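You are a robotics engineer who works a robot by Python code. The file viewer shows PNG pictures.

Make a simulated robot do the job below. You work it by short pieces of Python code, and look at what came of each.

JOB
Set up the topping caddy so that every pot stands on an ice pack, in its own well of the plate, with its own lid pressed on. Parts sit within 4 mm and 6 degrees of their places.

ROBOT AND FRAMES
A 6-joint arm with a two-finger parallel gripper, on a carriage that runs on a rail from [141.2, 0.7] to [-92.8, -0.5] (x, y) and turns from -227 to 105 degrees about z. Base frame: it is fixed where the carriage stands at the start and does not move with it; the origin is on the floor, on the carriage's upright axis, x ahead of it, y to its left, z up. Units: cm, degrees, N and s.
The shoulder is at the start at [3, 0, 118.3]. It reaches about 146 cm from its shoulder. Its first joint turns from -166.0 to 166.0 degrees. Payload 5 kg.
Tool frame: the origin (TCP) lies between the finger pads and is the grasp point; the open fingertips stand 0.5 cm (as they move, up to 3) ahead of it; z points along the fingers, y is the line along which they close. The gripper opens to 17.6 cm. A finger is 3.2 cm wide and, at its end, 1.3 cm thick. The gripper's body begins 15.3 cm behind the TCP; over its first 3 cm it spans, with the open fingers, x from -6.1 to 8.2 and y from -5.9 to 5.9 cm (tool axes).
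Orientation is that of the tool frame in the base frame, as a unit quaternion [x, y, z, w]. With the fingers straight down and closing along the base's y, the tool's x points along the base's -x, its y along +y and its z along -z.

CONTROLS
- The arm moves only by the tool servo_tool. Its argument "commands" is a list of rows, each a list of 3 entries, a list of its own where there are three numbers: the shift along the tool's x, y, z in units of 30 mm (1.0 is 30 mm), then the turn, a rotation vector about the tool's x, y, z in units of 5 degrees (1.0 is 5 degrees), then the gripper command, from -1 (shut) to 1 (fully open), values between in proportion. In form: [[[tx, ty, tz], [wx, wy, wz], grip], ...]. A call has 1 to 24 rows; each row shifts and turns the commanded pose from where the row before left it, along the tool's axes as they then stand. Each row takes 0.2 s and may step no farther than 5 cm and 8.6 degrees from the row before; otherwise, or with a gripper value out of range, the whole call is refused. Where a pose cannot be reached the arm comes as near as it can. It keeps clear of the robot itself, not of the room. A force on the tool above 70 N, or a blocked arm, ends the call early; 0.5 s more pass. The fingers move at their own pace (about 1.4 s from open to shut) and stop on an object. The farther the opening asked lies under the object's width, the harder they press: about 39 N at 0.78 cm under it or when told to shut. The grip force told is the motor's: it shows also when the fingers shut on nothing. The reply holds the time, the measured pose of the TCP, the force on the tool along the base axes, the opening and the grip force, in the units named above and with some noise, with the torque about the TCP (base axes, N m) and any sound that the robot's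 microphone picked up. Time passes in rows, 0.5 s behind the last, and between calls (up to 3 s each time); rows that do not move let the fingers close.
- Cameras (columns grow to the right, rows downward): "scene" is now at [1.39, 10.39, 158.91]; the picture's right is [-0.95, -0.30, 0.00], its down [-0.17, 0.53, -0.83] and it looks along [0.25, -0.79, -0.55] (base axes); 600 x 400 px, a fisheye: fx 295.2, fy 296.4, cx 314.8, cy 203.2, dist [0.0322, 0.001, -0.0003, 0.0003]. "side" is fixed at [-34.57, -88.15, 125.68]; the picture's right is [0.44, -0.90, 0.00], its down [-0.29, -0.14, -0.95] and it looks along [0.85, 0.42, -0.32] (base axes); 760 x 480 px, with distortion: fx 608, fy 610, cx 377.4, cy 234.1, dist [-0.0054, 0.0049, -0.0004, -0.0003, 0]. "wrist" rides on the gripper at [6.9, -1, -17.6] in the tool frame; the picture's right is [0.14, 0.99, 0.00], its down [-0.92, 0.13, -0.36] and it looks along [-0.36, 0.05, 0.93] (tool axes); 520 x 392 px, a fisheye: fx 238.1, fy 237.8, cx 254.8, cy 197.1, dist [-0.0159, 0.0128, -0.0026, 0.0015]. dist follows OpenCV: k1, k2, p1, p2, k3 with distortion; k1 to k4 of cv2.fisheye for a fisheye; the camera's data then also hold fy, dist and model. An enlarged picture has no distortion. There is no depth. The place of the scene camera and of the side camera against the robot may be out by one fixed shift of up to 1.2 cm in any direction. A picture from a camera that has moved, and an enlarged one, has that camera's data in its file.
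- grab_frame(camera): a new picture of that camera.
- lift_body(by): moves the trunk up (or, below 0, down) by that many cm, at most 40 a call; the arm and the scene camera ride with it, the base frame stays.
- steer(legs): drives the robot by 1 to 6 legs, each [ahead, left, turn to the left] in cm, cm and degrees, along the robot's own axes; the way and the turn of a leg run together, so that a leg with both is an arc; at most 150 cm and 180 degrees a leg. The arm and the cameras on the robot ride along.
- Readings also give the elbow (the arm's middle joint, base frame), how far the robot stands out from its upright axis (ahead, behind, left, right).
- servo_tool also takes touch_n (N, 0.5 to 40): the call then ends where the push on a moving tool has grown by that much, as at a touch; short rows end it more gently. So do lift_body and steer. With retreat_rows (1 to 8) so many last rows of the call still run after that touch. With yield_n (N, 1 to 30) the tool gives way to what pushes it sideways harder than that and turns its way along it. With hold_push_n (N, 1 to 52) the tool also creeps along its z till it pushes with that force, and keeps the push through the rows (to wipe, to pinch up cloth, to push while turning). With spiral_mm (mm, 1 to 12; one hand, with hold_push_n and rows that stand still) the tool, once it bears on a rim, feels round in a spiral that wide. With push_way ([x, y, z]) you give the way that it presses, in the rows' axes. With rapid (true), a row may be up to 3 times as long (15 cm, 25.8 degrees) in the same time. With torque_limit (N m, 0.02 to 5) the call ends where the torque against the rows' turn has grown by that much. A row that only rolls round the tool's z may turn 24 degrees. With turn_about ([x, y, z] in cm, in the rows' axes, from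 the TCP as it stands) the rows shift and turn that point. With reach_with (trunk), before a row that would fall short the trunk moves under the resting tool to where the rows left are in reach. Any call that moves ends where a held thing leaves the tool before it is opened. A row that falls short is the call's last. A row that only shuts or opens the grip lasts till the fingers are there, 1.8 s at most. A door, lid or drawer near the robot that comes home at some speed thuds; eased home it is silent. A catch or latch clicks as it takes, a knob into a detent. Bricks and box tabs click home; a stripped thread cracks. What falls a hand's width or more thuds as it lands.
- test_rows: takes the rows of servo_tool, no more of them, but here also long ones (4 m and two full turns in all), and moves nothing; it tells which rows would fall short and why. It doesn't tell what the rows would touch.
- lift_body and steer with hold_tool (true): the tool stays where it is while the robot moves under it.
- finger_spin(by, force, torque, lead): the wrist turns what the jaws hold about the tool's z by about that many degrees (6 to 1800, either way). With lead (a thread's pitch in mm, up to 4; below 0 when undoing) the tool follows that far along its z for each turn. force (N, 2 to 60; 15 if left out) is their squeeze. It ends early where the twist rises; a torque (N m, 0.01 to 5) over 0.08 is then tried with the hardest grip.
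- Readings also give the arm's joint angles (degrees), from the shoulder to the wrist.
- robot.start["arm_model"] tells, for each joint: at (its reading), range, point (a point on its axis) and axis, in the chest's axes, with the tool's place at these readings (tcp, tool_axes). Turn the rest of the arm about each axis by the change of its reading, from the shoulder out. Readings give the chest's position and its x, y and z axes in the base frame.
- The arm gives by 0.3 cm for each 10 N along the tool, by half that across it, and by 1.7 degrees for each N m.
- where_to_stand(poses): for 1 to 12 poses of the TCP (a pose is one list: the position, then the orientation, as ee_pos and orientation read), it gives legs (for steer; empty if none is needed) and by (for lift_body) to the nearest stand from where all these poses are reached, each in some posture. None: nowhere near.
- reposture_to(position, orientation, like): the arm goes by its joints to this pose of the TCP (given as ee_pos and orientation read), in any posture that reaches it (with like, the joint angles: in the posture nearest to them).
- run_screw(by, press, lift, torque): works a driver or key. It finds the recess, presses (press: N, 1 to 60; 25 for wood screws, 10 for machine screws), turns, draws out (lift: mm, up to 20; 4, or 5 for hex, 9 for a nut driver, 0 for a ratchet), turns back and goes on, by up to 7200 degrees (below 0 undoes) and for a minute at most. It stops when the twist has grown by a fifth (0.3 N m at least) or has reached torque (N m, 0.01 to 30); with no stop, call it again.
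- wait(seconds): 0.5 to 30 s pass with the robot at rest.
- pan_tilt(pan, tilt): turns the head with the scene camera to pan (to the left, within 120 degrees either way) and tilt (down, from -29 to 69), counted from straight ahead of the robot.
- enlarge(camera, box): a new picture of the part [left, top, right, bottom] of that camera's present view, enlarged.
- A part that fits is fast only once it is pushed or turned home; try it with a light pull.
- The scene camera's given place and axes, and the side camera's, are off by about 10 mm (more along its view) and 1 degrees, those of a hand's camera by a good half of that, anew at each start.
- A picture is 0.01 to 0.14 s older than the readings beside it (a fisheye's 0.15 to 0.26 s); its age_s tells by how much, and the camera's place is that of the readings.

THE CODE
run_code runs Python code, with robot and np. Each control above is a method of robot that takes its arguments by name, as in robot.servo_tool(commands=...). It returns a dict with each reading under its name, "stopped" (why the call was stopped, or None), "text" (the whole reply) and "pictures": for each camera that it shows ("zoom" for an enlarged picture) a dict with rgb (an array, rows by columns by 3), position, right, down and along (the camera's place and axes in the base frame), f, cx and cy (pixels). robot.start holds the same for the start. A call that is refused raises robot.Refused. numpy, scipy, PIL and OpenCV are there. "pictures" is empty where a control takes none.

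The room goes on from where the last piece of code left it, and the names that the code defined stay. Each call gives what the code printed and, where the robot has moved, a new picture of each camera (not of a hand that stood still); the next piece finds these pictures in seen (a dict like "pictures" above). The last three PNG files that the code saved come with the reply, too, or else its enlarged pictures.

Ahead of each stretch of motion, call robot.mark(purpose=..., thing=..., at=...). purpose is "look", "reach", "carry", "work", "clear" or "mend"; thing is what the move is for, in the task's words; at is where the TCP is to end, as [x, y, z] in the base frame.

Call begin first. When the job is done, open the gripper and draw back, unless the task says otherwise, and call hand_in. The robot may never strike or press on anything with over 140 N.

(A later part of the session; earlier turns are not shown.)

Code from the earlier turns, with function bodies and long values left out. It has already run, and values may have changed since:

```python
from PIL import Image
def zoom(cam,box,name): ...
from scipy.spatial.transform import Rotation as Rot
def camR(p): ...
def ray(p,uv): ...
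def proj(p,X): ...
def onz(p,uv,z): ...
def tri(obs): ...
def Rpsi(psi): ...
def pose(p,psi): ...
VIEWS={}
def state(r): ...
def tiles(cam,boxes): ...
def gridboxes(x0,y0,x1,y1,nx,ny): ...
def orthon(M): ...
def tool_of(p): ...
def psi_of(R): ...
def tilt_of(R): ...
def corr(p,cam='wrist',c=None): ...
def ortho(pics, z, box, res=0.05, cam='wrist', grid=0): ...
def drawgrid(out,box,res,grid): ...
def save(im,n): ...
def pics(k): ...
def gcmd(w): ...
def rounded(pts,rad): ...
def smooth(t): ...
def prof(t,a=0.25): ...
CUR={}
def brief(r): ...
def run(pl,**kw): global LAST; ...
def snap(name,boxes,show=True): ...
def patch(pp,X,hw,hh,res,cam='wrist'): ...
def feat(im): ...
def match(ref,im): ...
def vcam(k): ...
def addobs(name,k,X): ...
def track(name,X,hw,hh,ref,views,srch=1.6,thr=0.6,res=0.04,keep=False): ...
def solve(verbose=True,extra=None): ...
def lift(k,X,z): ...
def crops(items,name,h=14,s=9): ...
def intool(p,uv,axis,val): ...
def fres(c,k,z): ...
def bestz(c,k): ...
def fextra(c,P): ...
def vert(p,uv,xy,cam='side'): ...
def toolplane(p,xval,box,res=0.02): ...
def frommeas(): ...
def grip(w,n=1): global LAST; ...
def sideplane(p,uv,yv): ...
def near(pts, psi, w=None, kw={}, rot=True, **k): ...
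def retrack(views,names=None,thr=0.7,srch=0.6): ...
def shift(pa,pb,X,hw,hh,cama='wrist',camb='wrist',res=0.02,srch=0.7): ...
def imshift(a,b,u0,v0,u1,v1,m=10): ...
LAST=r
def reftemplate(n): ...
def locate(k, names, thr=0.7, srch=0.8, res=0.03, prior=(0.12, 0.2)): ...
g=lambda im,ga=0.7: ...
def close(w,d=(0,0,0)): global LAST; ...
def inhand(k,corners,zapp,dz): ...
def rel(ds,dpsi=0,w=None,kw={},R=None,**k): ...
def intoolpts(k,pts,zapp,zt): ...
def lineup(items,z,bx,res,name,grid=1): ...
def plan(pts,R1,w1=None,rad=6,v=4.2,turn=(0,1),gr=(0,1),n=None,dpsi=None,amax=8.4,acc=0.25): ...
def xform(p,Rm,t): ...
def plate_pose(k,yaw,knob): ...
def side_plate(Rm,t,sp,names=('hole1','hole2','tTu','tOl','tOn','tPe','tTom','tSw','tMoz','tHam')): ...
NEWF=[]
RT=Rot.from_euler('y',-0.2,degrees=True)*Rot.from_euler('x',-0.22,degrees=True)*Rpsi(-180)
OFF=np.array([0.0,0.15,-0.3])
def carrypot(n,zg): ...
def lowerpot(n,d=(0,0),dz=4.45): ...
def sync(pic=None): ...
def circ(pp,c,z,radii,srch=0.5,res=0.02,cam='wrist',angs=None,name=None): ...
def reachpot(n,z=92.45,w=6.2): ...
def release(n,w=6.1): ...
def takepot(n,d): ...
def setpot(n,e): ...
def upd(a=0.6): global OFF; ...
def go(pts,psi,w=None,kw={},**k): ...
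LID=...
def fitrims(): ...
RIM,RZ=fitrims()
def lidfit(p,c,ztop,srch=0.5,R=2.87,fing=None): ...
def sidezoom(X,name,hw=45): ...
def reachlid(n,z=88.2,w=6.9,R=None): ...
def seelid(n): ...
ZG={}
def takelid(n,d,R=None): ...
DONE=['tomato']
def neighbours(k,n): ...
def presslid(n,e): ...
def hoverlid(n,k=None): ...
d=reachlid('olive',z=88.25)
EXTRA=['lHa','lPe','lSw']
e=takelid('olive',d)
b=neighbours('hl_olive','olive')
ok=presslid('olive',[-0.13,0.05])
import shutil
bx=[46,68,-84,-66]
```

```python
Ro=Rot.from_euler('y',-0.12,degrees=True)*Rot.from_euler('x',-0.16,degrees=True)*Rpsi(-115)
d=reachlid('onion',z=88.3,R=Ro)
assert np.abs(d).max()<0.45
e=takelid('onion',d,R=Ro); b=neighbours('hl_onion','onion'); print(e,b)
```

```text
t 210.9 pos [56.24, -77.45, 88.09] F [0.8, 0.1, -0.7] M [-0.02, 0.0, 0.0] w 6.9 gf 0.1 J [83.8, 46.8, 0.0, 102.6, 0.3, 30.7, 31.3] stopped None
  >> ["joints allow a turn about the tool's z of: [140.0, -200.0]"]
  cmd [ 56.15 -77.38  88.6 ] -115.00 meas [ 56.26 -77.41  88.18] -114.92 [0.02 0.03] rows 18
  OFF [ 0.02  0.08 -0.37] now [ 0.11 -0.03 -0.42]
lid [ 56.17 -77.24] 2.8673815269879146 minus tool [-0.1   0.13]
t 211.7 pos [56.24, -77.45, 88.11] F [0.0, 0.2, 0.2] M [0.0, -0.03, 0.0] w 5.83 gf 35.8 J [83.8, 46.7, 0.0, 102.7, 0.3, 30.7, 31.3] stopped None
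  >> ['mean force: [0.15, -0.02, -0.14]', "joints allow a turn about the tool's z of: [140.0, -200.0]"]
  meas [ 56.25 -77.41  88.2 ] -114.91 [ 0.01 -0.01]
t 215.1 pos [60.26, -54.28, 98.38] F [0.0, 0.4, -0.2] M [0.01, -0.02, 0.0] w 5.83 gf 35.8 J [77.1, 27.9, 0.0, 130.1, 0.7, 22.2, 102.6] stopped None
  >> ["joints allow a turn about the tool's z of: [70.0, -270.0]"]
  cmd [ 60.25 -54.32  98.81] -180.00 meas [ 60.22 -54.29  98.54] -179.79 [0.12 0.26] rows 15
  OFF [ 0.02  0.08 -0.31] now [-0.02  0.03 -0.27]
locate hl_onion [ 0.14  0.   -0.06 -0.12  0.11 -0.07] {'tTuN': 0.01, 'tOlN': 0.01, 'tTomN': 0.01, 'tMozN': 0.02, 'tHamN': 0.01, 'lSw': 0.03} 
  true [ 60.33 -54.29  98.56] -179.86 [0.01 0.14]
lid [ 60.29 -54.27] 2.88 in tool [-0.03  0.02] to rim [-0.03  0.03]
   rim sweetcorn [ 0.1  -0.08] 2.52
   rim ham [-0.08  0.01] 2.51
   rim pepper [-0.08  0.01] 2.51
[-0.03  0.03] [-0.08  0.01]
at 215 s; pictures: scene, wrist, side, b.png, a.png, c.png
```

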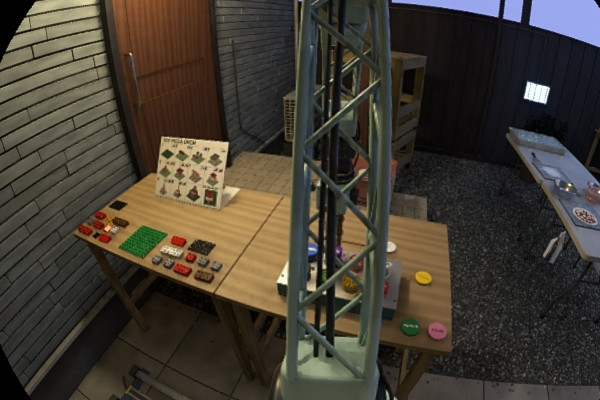

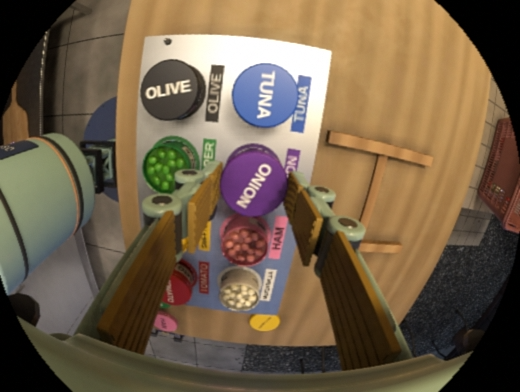

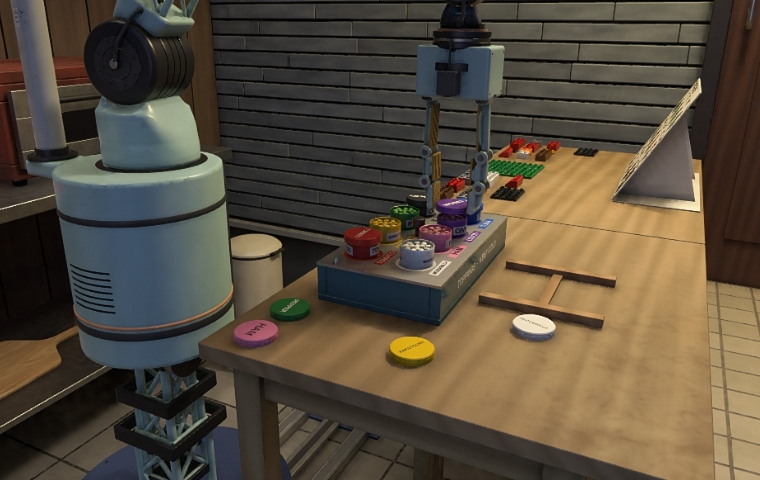

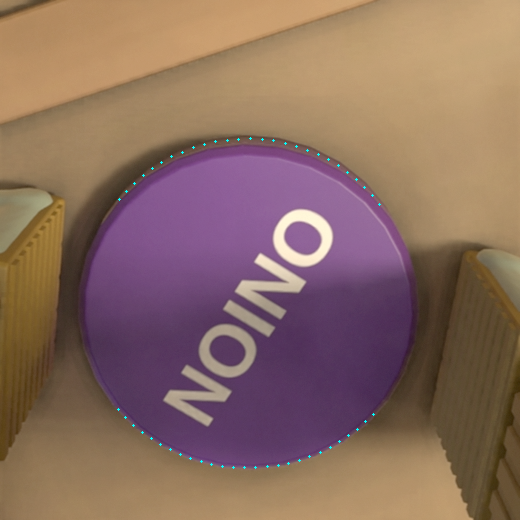

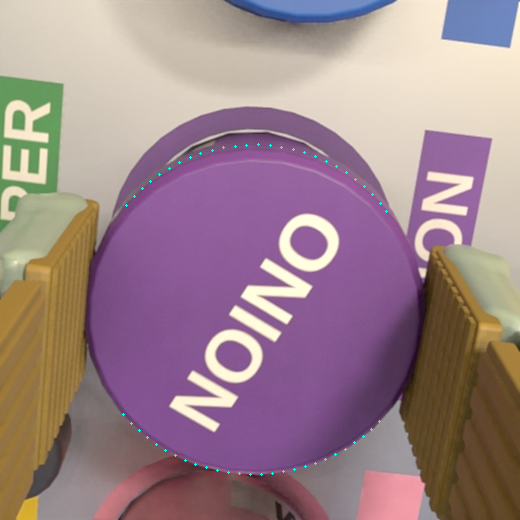

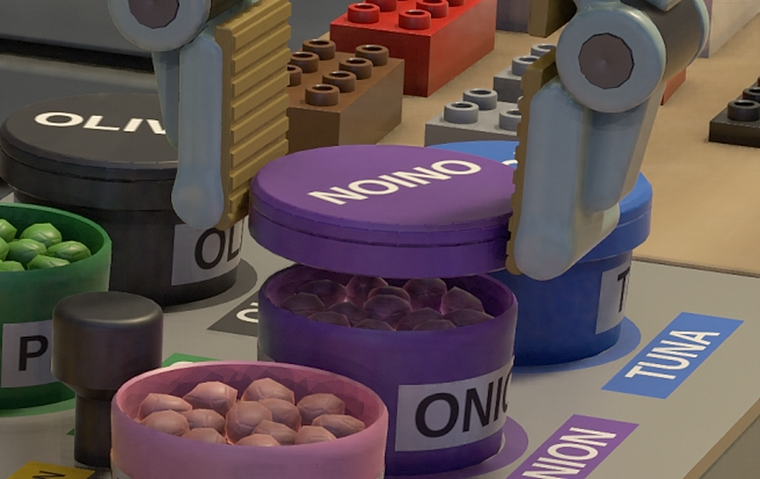

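```python
ok=presslid('onion',[-0.08,0.04]); assert ok
shutil.copy('c.png','d.png')
release('onion lid',6.6); DONE.append('onion')
d=reachlid('mozzarella',z=88.3)
assert np.abs(d).max()<0.45
e=takelid('mozzarella',d); b=neighbours('hl_mozzarella','mozzarella'); print(e,b)
save(np.array(Image.open('d.png')),'d')
```

```text
t 217.2 pos [60.23, -54.34, 96.42] F [0.6, -1.1, 0.4] M [0.0, 0.01, 0.0] w 5.83 gf 35.0 J [77.2, 29.5, 0.0, 130.9, 0.7, 19.5, 102.4] stopped stopped in row 8: the force on the tool changed by as much as was asked; the commanded pose now lies on the row's line, as far along as the tool got
  >> ["joints allow a turn about the tool's z of: [70.0, -270.0]", 'heard: snap', "stopped in row 8: the force on the tool changed by as much as was asked; the commanded pose now lies on the row's line, as far along as the tool got"]
  cmd [ 60.17 -54.28  96.03] -180.00 meas [ 60.22 -54.23  96.65] -179.75 [ 0.2  -0.14] rows 9
  cmd now [ 60.17 -54.28  96.92]
  gap 1.13 engaged 0.76
t 217.8 pos [60.23, -54.34, 96.41] F [0.0, -0.2, 0.5] M [0.01, -0.01, 0.0] w 6.62 gf 0.6 J [77.2, 29.5, 0.0, 130.9, 0.7, 19.5, 102.4] stopped None
  >> ['mean force: [-0.09, 0.31, 0.46]', "joints allow a turn about the tool's z of: [70.0, -270.0]"]
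  meas [ 60.22 -54.23  96.64] -179.74 [ 0.19 -0.13]
t 221.1 pos [43.83, -72.84, 88.39] F [-0.1, 0.5, 0.9] M [-0.01, 0.01, -0.02] w 6.85 gf 0.0 J [93.3, 44.1, 0.0, 109.6, 0.6, 26.3, 86.7] stopped None
  >> ["joints allow a turn about the tool's z of: [80.0, -260.0]"]
  cmd [ 43.53 -72.85  88.61] -180.00 meas [ 43.77 -72.88  88.48] 179.91 [0.14 0.08] rows 14
  OFF [ 0.02  0.08 -0.2 ] now [ 0.24 -0.03 -0.13]
lid [ 43.47 -72.75] 2.8790837370540694 minus tool [-0.23  0.17]
t 221.8 pos [43.82, -72.84, 88.4] F [-0.7, -0.5, -0.9] M [0.01, -0.02, 0.0] w 5.83 gf 34.8 J [93.3, 44.1, 0.0, 109.6, 0.6, 26.4, 86.7] stopped None
  >> ['mean force: [0.12, 0.35, 0.5]', "joints allow a turn about the tool's z of: [80.0, -260.0]"]
  meas [ 43.76 -72.88  88.49] 179.91 [0.13 0.09]
t 224.8 pos [44.97, -54.51, 98.51] F [0.3, -0.4, 0.5] M [-0.05, -0.01, 0.02] w 5.83 gf 34.6 J [93.0, 27.2, 0.0, 131.7, 0.7, 21.2, 86.9] stopped None
  >> ["joints allow a turn about the tool's z of: [80.0, -260.0]"]
  cmd [ 44.78 -54.58  98.94] -180.00 meas [ 44.92 -54.51  98.6 ] 179.87 [0.12 0.  ] rows 13
  OFF [ 0.02  0.08 -0.28] now [ 0.13  0.07 -0.34]
locate hl_mozzarella [ 0.09 -0.01  0.05 -0.06 -0.    0.04] {'tOnN': 0.03, 'tSwN': 0.03, 'tHamN': 0.02, 'lSw': 0.03} 
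  true [ 44.95 -54.52  98.66] 179.92 [ 0.12 -0.06]
lid [ 44.75 -54.55] 2.9 in tool [-0.21 -0.03] to rim [-0.18  0.05]
   rim sweetcorn [-0.05  0.06] 2.51
   rim ham [-0.   -0.03] 2.58
[-0.18  0.05] [-0.05  0.06]
at 225 s; pictures: scene, wrist, side, a.png, c.png, d.png
```

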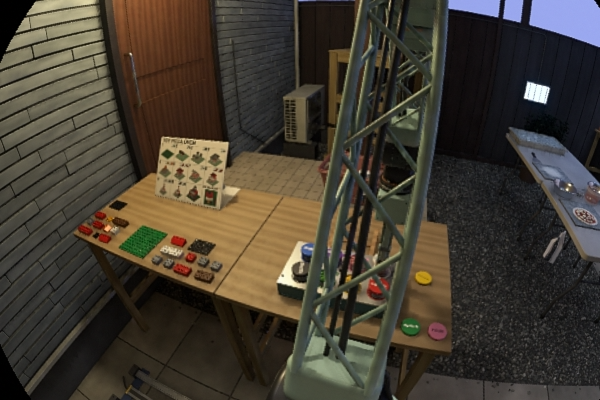

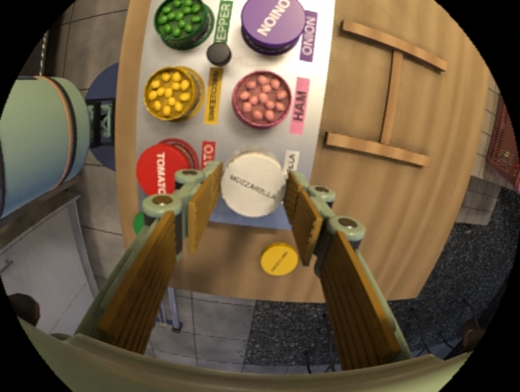

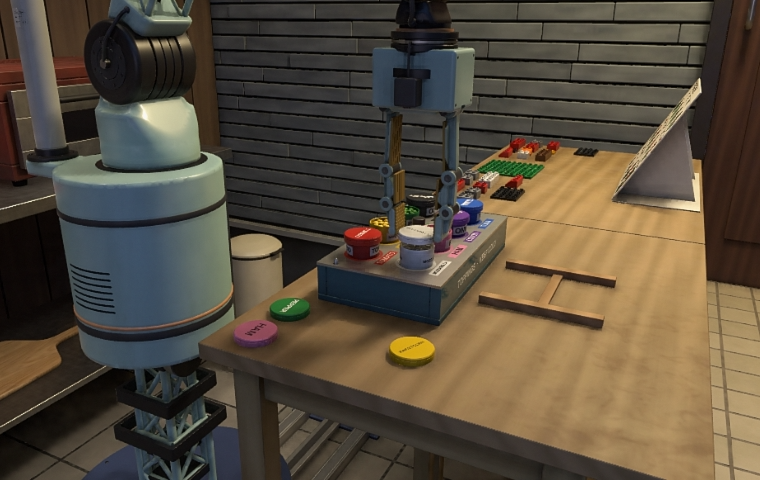

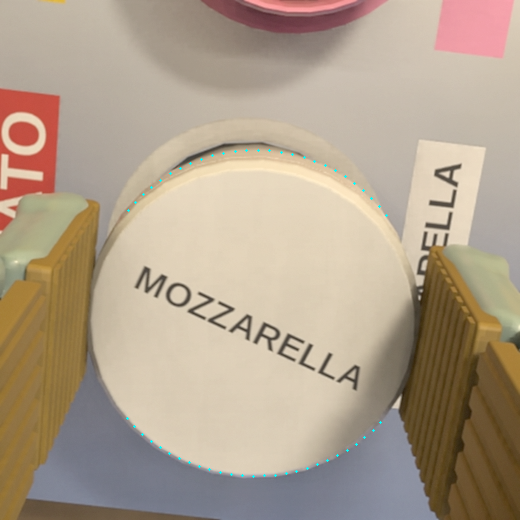

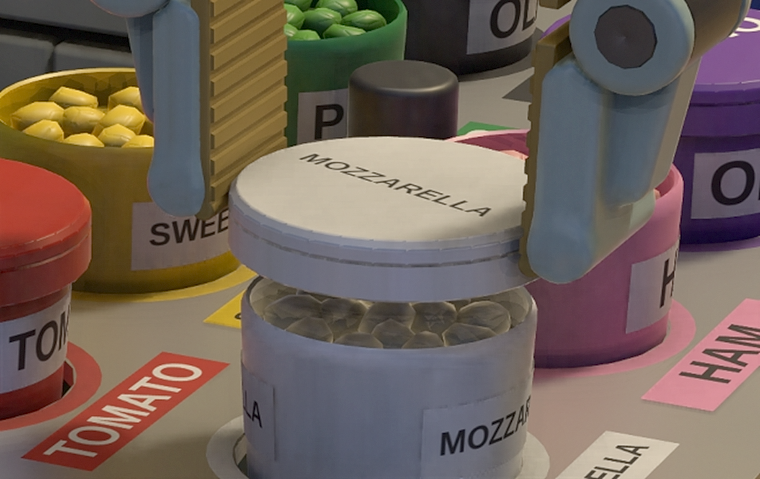

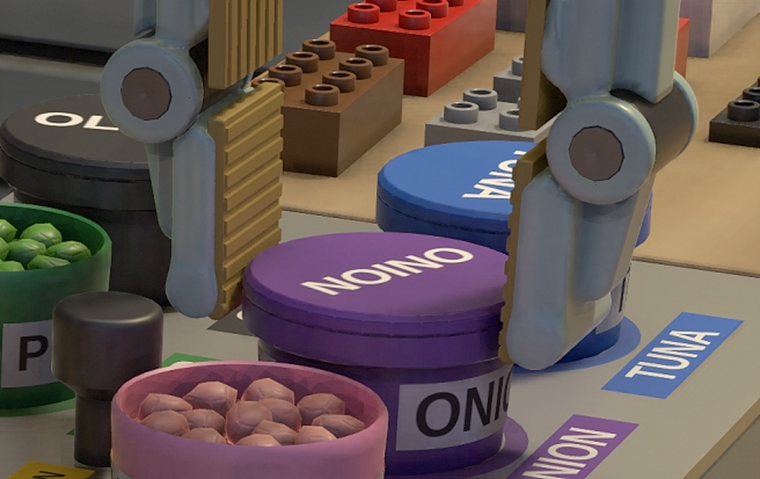

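```python
ok=presslid('mozzarella',[-0.17,0.0]); assert ok
shutil.copy('c.png','d0.png')
release('mozzarella lid',6.6); DONE.append('mozzarella')
d=reachlid('sweetcorn',z=88.3)
assert np.abs(d).max()<0.45
EXTRA=['lHa','lPe']
e=takelid('sweetcorn',d); b=neighbours('hl_sweetcorn','sweetcorn'); print(e,b)
save(np.array(Image.open('d0.png')),'d')
```

```text
t 226.9 pos [44.6, -54.65, 96.77] F [-0.6, -0.4, 1.3] M [-0.03, -0.01, -0.03] w 5.83 gf 34.8 J [93.2, 28.7, 0.0, 132.0, 0.7, 19.3, 86.7] stopped stopped in row 8: the force on the tool changed by as much as was asked; the commanded pose now lies on the row's line, as far along as the tool got
  >> ["joints allow a turn about the tool's z of: [80.0, -260.0]", 'heard: snap', "stopped in row 8: the force on the tool changed by as much as was asked; the commanded pose now lies on the row's line, as far along as the tool got"]
  cmd [ 44.61 -54.58  96.37] -180.00 meas [ 44.69 -54.54  96.89] 179.91 [0.11 0.1 ] rows 9
  cmd now [ 44.61 -54.58  97.23]
  gap 0.92 engaged 0.79
t 227.7 pos [44.82, -54.72, 96.82] F [0.0, 0.1, 0.5] M [0.02, 0.02, 0.02] w 6.58 gf 0.1 J [93.1, 28.8, 0.0, 131.9, 0.7, 19.4, 86.7] stopped None
  >> ['mean force: [-0.04, 0.44, 0.55]', "joints allow a turn about the tool's z of: [80.0, -260.0]"]
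  meas [ 44.79 -54.7   96.96] 179.91 [0.12 0.08]
t 230.3 pos [29.75, -60.75, 88.22] F [0.4, 0.1, -0.2] M [0.05, -0.01, -0.02] w 6.81 gf 0.1 J [106.4, 40.1, 0.0, 122.8, 0.4, 17.1, 73.5] stopped None
  >> ["joints allow a turn about the tool's z of: [100.0, -240.0]"]
  cmd [ 29.73 -60.6   88.58] -180.00 meas [ 29.77 -60.78  88.25] -179.83 [-0.02 -0.04] rows 11
  OFF [ 0.02  0.08 -0.32] now [ 0.04 -0.18 -0.34]
lid [ 29.81 -60.46] 2.8813336249148525 minus tool [0.03 0.36]
t 231.1 pos [29.74, -60.73, 88.27] F [0.9, -1.3, 0.2] M [0.03, 0.02, 0.01] w 5.79 gf 34.4 J [106.4, 40.0, 0.0, 122.9, 0.3, 17.0, 73.6] stopped None
  >> ['mean force: [0.09, 0.21, 0.39]', "joints allow a turn about the tool's z of: [100.0, -240.0]"]
  meas [ 29.76 -60.76  88.29] -179.84 [-0.06 -0.07]
t 234.7 pos [52.27, -45.59, 98.5] F [-0.2, 0.2, -0.3] M [0.01, -0.02, -0.01] w 5.79 gf 34.3 J [84.2, 23.4, 0.0, 142.1, 0.4, 14.4, 95.7] stopped None
  >> ["joints allow a turn about the tool's z of: [80.0, -270.0]"]
  cmd [ 52.15 -45.64  98.79] -180.00 meas [ 52.21 -45.61  98.54] -179.99 [ 0.08 -0.05] rows 16
  OFF [ 0.02  0.08 -0.27] now [ 0.06  0.03 -0.24]
locate hl_sweetcorn [0.12 0.08 0.06 0.03 0.25 0.15] {'tOlN': 0.01, 'tPeN': 0.02, 'tTomN': 0.07, 'lHa': 0.01, 'lPe': 0.03} 
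  true [ 52.27 -45.56  98.56] -179.83 [-0.17 -0.02]
lid [ 52.17 -45.53] 2.9 in tool [-0.1   0.03] to rim [ 0.02 -0.03]
   rim ham [ 0.1  -0.04] 2.53
   rim pepper [-0.04 -0.09] 2.53
[ 0.02 -0.03] [ 0.03 -0.06]
at 235 s; pictures: scene, wrist, side, a.png, c.png, d.png
```

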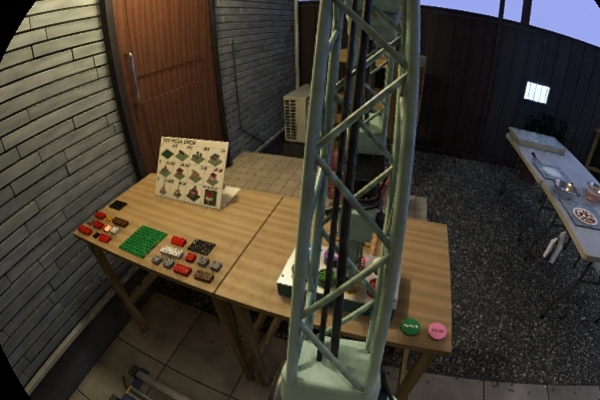

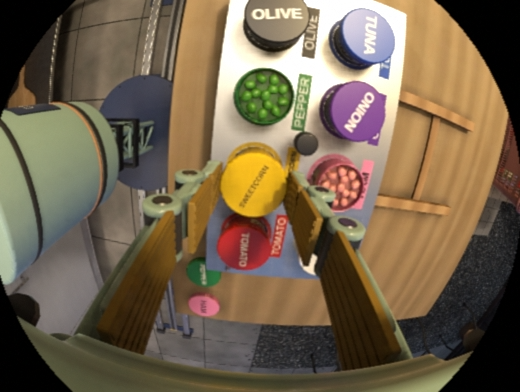

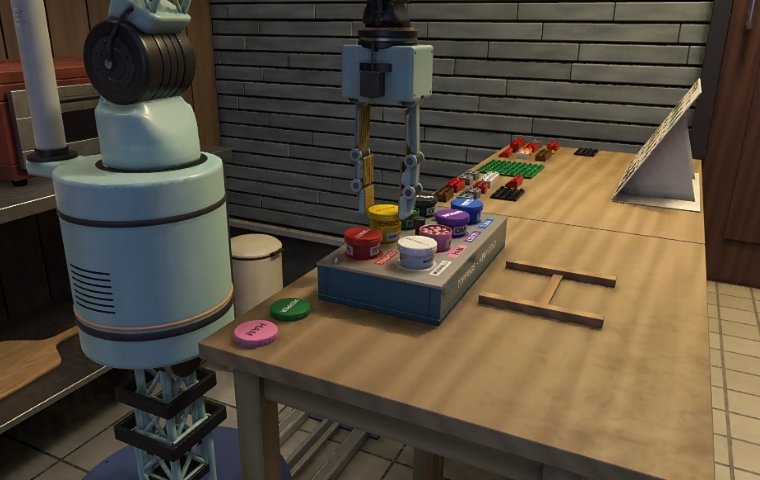

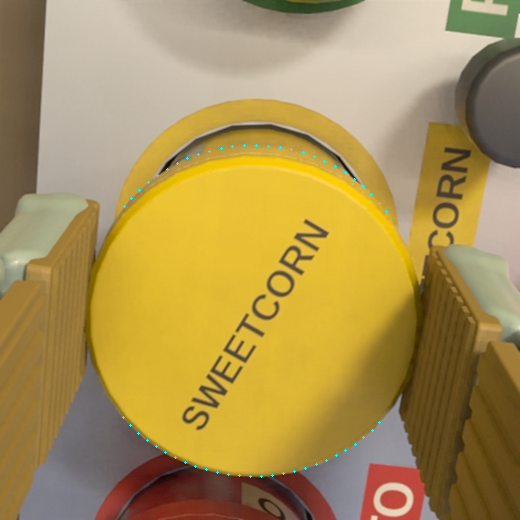

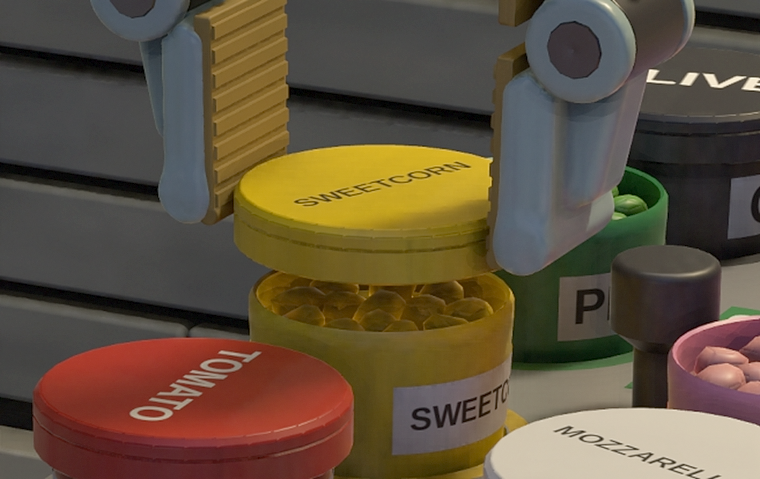

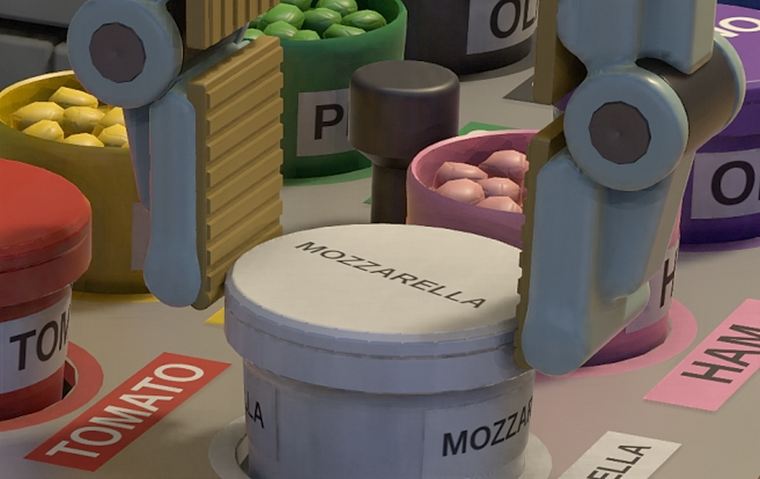

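```python
ok=presslid('sweetcorn',[0.02,-0.03]); assert ok
shutil.copy('c.png','d0.png')
release('sweetcorn lid',6.6); DONE.append('sweetcorn')
x,y=LID['ham']; c=CUR['p']; pl=plan([[c[0],c[1],101.3],[x,y,101.3],[x,y,88.55]],RT,6.9,rad=3); t=robot.test_rows(commands=pl[0])['text']; print(t); assert 'every row' in t
d=reachlid('ham',z=88.3)
assert np.abs(d).max()<0.45
EXTRA=['lPe']
e=takelid('ham',d); b=neighbours('hl_ham','ham'); print(e,b)
save(np.array(Image.open('d0.png')),'d')
```

```text
t 236.6 pos [52.39, -45.61, 96.84] F [-0.1, -0.3, 0.1] M [0.06, -0.06, -0.02] w 5.79 gf 34.5 J [84.1, 25.3, 0.0, 142.5, 0.4, 12.1, 95.8] stopped stopped in row 7: the force on the tool changed by as much as was asked; the commanded pose now lies on the row's line, as far along as the tool got
  >> ["joints allow a turn about the tool's z of: [80.0, -270.0]", 'heard: snap', "stopped in row 7: the force on the tool changed by as much as was asked; the commanded pose now lies on the row's line, as far along as the tool got"]
  cmd [ 52.17 -45.67  96.05] -180.00 meas [ 52.42 -45.67  96.88] -179.83 [ 0.01 -0.05] rows 9
  cmd now [ 52.17 -45.67  97.12]
  gap 1.09 engaged 0.57
t 237.4 pos [52.35, -45.95, 96.83] F [-0.5, -0.1, 0.2] M [0.01, 0.03, -0.04] w 6.61 gf 0.3 J [84.3, 25.4, 0.0, 142.3, 0.5, 12.3, 95.6] stopped None
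  >> ['mean force: [0.0, 0.85, 0.16]', "joints allow a turn about the tool's z of: [80.0, -270.0]"]
  meas [ 52.34 -45.85  96.89] -179.88 [-0.01  0.04]
every row is in reach
t 241.1 pos [24.43, -39.93, 88.3] F [0.3, -0.1, 0.1] M [-0.03, 0.04, -0.01] w 6.83 gf 0.0 J [120.2, 35.6, 0.0, 143.8, 3.8, 1.0, 56.6] stopped None
  >> ["joints allow a turn about the tool's z of: [250.0, -290.0]"]
  cmd [ 24.28 -39.99  88.57] -180.00 meas [ 24.4  -39.86  88.37] 179.93 [0.09 0.32] rows 16
  OFF [ 0.02  0.08 -0.23] now [ 0.12  0.13 -0.2 ]
lid [ 24.37 -39.75] 2.9039042082682194 minus tool [0.01 0.05]
t 241.8 pos [24.42, -39.95, 88.28] F [-0.2, -0.2, -0.2] M [-0.01, -0.04, -0.02] w 5.82 gf 37.4 J [120.2, 35.6, 0.0, 143.8, 3.8, 1.0, 56.6] stopped None
  >> ['mean force: [0.07, 0.04, -0.13]', "joints allow a turn about the tool's z of: [250.0, -290.0]"]
  meas [ 24.39 -39.88  88.36] 179.94 [0.09 0.32]
t 245.7 pos [52.68, -54.58, 98.54] F [-1.2, 0.0, 0.0] M [0.02, -0.07, 0.01] w 5.82 gf 37.4 J [84.9, 27.2, 0.0, 131.5, 0.4, 21.2, 95.2] stopped None
  >> ["joints allow a turn about the tool's z of: [70.0, -270.0]"]
  cmd [ 52.46 -54.36  98.85] -180.00 meas [ 52.64 -54.51  98.6 ] 179.88 [0.11 0.  ] rows 18
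  OFF [ 0.02  0.08 -0.24] now [ 0.18 -0.14 -0.24]
locate hl_ham [ 0.04  0.07 -0.01 -0.01  0.12 -0.21] {'tTuN': 0.01, 'tOlN': 0.01, 'tOnN': 0.01, 'tPeN': 0.02, 'tMozN': 0.01} 
  true [ 52.64 -54.37  98.58] 179.68 [-0.01 -0.  ]
lid [ 52.57 -54.37] 2.88 in tool [-0.06 -0.  ] to rim [-0.09  0.09]
   rim pepper [-0.02  0.05] 2.55
[-0.09  0.09] [-0.02  0.05]
at 246 s; pictures: scene, wrist, side, a.png, c.png, d.png
```

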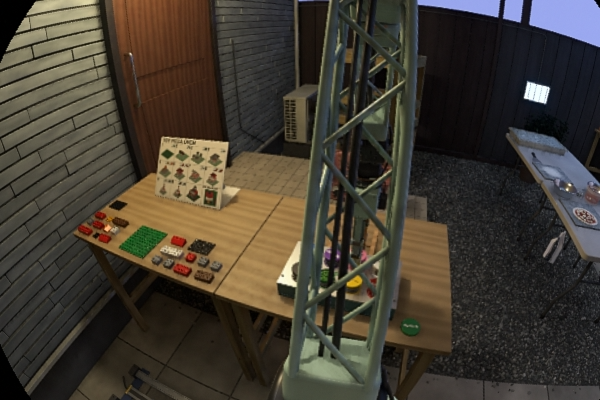

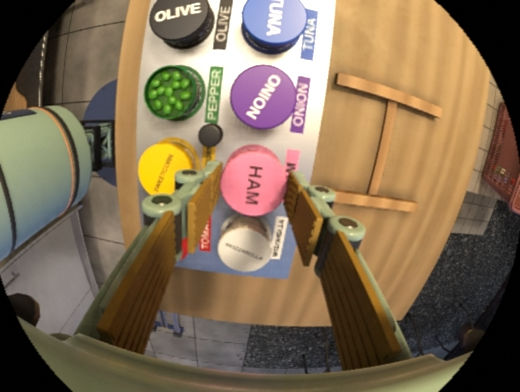

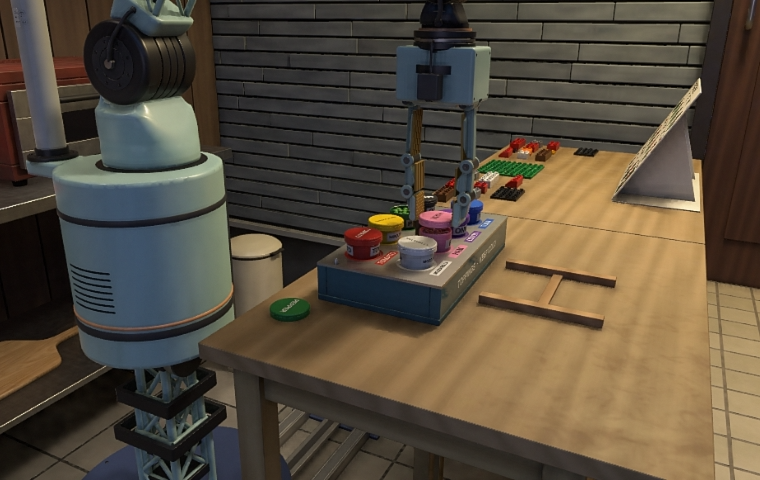

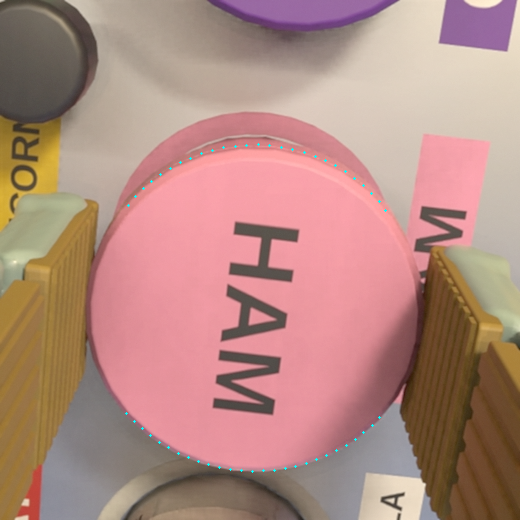

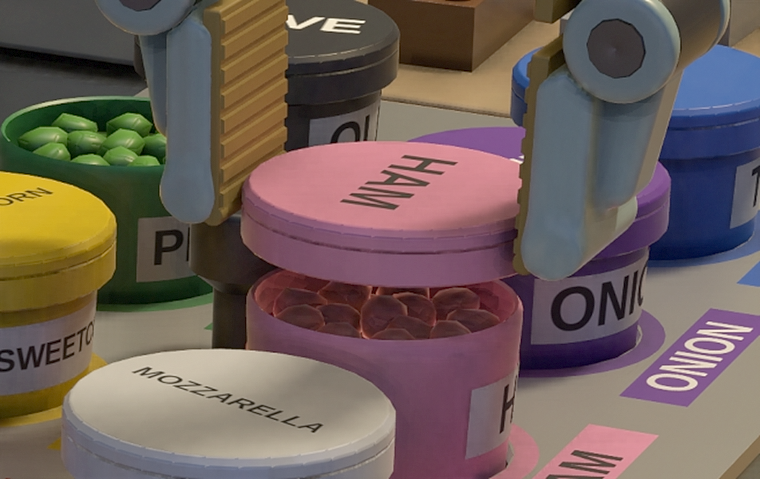

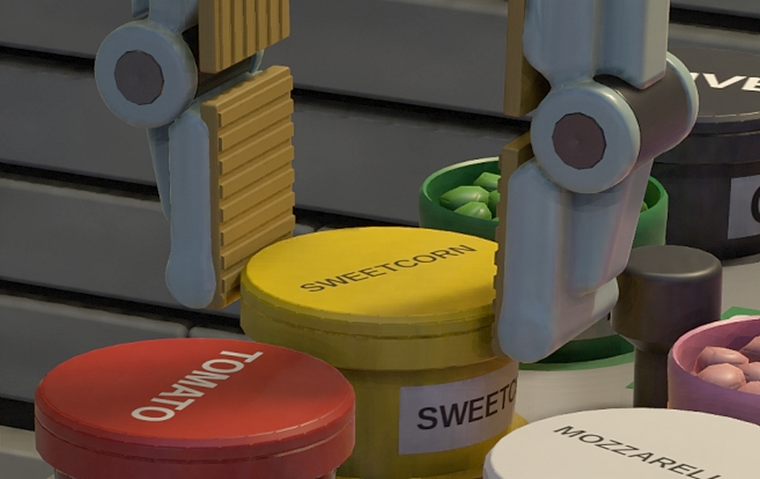

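```python
ok=presslid('ham',[-0.1,0.12]); assert ok
release('ham lid',6.6); DONE.append('ham')
pa=zoom('side',[335,185,495,285],'a')
x,y=LID['pepper']; c=CUR['p']
for zz in (101.3,100,99):
    pl=plan([[c[0],c[1],101.3],[x+6,y-4,101.3],[x,y,zz]],RT,6.9,rad=3); print(zz,robot.test_rows(commands=pl[0])['text'])
print(robot.where_to_stand(poses=[pose([x,y,88.3],-180),pose([x,y,101],-180),pose([60,-45.5,96.6],-180)])['text'], LAST['trunk travel left (down, up)'])
```

```text
t 247.8 pos [52.47, -54.39, 96.78] F [-1.2, 0.3, 1.9] M [0.04, 0.0, 0.03] w 5.82 gf 37.4 J [85.0, 28.8, 0.0, 132.2, 0.3, 19.1, 95.2] stopped stopped in row 8: the force on the tool changed by as much as was asked; the commanded pose now lies on the row's line, as far along as the tool got
  >> ["joints allow a turn about the tool's z of: [80.0, -270.0]", 'heard: snap', "stopped in row 8: the force on the tool changed by as much as was asked; the commanded pose now lies on the row's line, as far along as the tool got"]
  cmd [ 52.36 -54.24  96.24] -180.00 meas [ 52.5  -54.3   96.85] 179.95 [-0.05  0.1 ] rows 9
  cmd now [ 52.36 -54.24  97.1 ]
  gap 0.96 engaged 0.79
t 248.6 pos [52.61, -54.26, 96.77] F [-0.5, 0.2, 0.4] M [0.0, 0.01, 0.0] w 6.64 gf 0.0 J [84.9, 28.8, 0.0, 132.2, 0.3, 19.1, 95.4] stopped None
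  >> ['mean force: [-0.74, 0.22, 0.51]', "joints allow a turn about the tool's z of: [80.0, -270.0]"]
  meas [ 52.56 -54.22  96.85] 179.90 [-0.09  0.08]
a (479, 760, 3) {'position': array([-34.57, -88.15, 125.68]), 'right': array([ 0.44, -0.9 ,  0.  ]), 'down': array([-0.29, -0.14, -0.95]), 'along': array([ 0.85,  0.42, -0.32]), 'f': 2886.9, 'cx': 201.3, 'cy': 235.1, 'age_s': 0.091}
101.3 every row is in reach
100 every row is in reach
99 every row is in reach
legs: []
by: -10.0 [-15.0, 20.0]
at 249 s; pictures: scene, wrist, side, c.png, a.png
```

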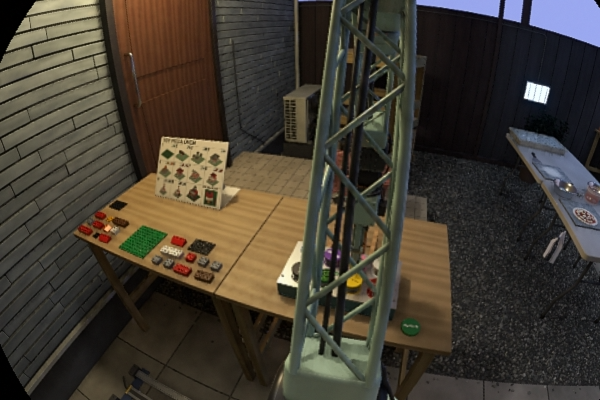

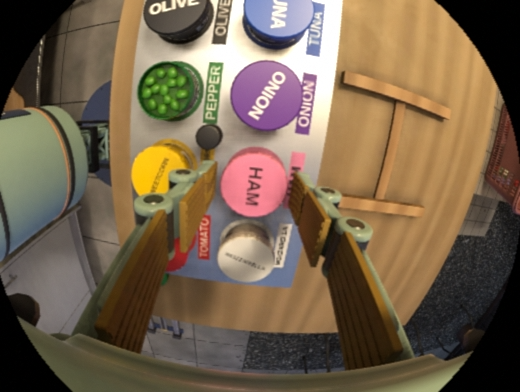

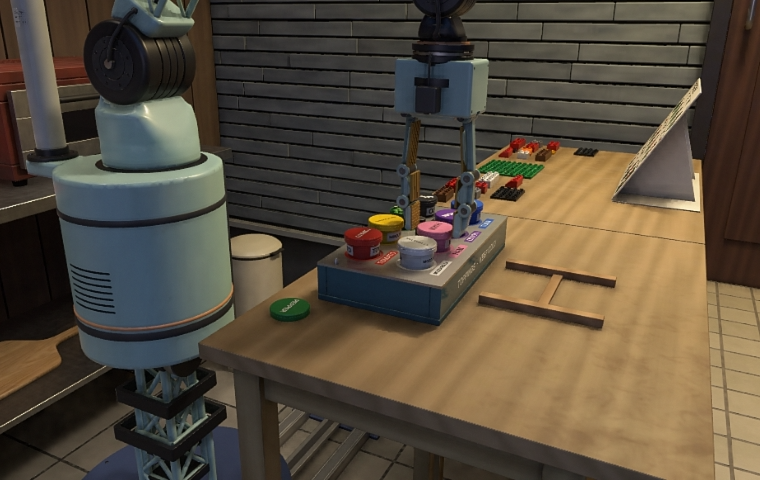

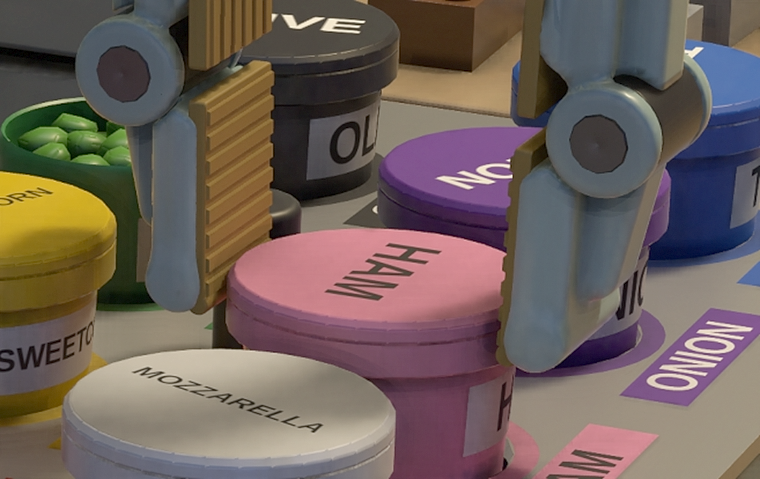

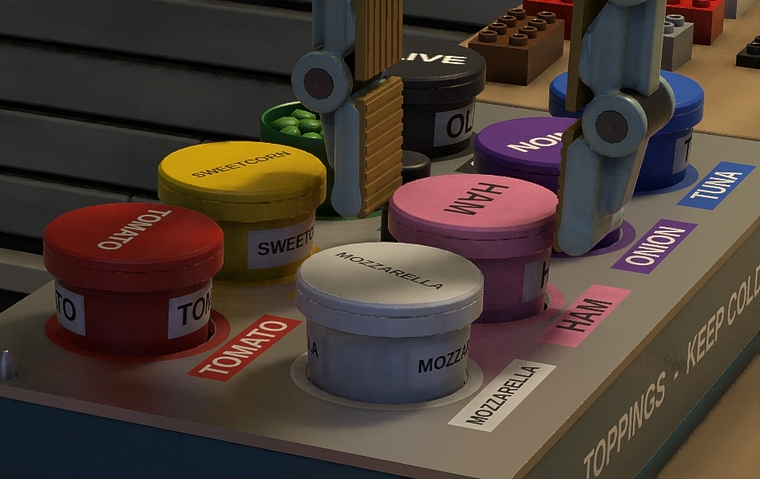

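```python
x,y=LID['pepper']; c=CUR['p']+OFF
robot.mark(purpose='reach',thing='pepper lid',at=[x,y,88.3])
r=go([[c[0],c[1],101],[x,y,100.5]],RT,6.9,rad=3,v=3.8,gr=(0.3,0.6))
assert np.linalg.norm(CUR['meas']-[x,y,100.5])<0.6
r=robot.lift_body(by=-11.3); LAST=r; brief(r); sync(); print(CUR['meas'],tilt_of(CUR['Rmeas']))
CUR['p']=CUR['p']+[0,0,-11.3]; upd(1.0)
d=seelid('pepper')
```

```text
t 251.0 pos [32.78, -39.97, 100.55] F [-1.1, -0.4, -0.3] M [0.0, -0.01, 0.0] w 6.92 gf 0.1 J [110.9, 19.6, 0.0, 145.2, 2.7, 15.2, 67.0] stopped None
  >> ["joints allow a turn about the tool's z of: [100.0, -240.0]"]
  cmd [ 32.44 -39.88 100.74] -180.00 meas [ 32.75 -39.91 100.62] -179.91 [ 0.51 -0.25] rows 10
t 252.9 pos [32.71, -39.95, 89.16] F [0.6, 0.1, -0.6] M [0.0, -0.02, -0.02] w 6.92 gf 0.1 J [110.5, 19.8, 0.0, 145.2, 0.8, 15.2, 69.1] stopped None
[ 32.68 -39.91  89.25] [ 0.1  -0.03]
  OFF [ 0.02  0.08 -0.19] now [ 0.24 -0.03 -0.19]
lid [ 32.53 -39.68] 2.880673060092307 minus tool [-0.12  0.19]
at 253 s; pictures: scene, wrist, side, b.png
```

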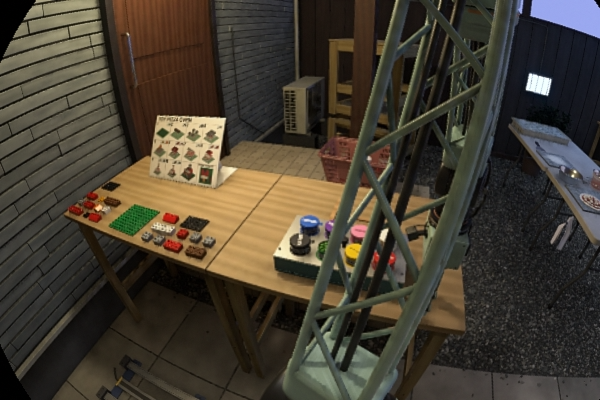

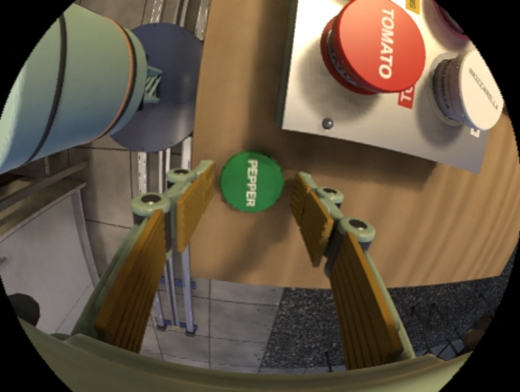

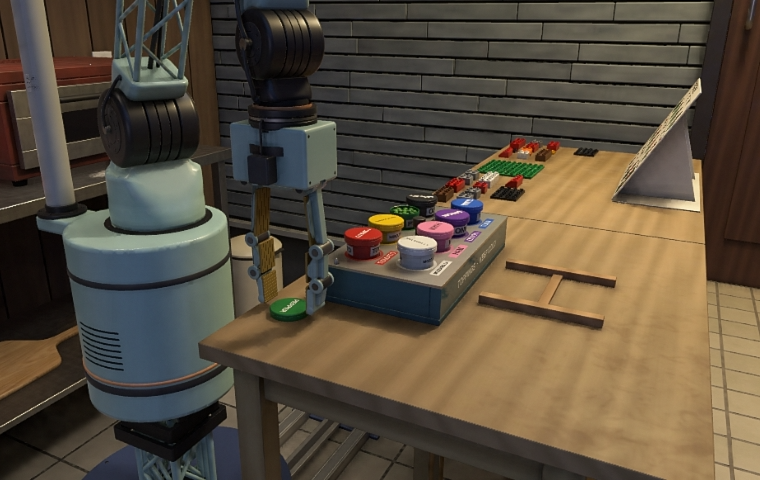

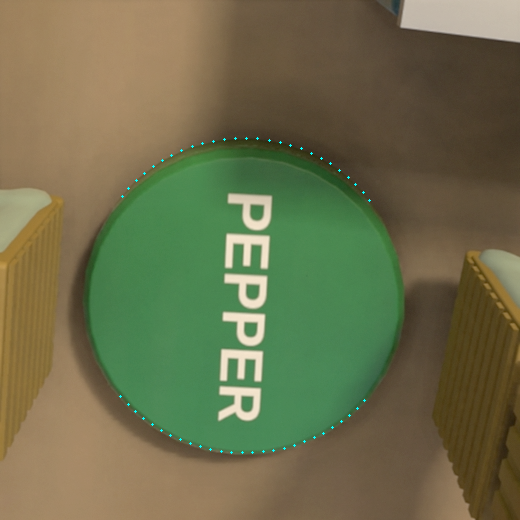

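```python
r=rel([[0,0.15,-0.95]],n=3)
d=seelid('pepper')
assert np.abs(d).max()<0.45 and 87.95<CUR['meas'][2]<88.55
EXTRA=[]
e=takelid('pepper',d); print(e)
```

```text
t 253.9 pos [32.65, -39.87, 88.16] F [0.1, -0.7, -0.2] M [0.0, 0.04, 0.03] w 6.92 gf 0.1 J [110.7, 20.8, 0.0, 145.7, 1.0, 13.6, 68.8] stopped None
  >> ["joints allow a turn about the tool's z of: [100.0, -240.0]"]
  cmd [ 32.44 -39.73  88.49] -180.00 meas [ 32.66 -39.81  88.26] -180.00 [0.24 0.09] rows 3
lid [ 32.6  -39.74] 2.889904248225379 minus tool [-0.07  0.  ]
t 254.6 pos [32.65, -39.89, 88.15] F [-0.4, 0.8, 0.5] M [-0.01, -0.02, 0.01] w 5.85 gf 34.1 J [110.6, 20.9, 0.0, 145.7, 0.9, 13.6, 68.9] stopped None
  >> ['mean force: [0.11, -0.08, 0.19]', "joints allow a turn about the tool's z of: [100.0, -240.0]"]
  meas [ 32.66 -39.82  88.25] -180.00 [0.23 0.11]
t 258.3 pos [60.23, -45.75, 98.35] F [-0.5, -0.6, -0.6] M [0.01, 0.0, 0.01] w 5.85 gf 34.4 J [74.8, 13.0, 0.0, 135.1, 0.5, 31.8, 105.3] stopped None
  >> ["joints allow a turn about the tool's z of: [60.0, -270.0]"]
  cmd [ 60.08 -45.56  98.7 ] -180.00 meas [ 60.26 -45.64  98.52] 179.97 [0.05 0.08] rows 17
  OFF [ 0.02  0.08 -0.18] now [ 0.18 -0.08 -0.18]
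locate hl_pepper [-0.1  -0.07  0.03 -0.03  0.03 -0.15] {'tOlN': 0.01, 'tTomN': 0.0} 
  true [ 60.19 -45.6   98.65] 179.82 [0.02 0.05]
lid [ 60.05 -45.56] 2.91 in tool [-0.14  0.04] to rim [-0.03  0.09]
[-0.03  0.09]
at 258 s; pictures: scene, wrist, side, b.png, a.png, c.png
```

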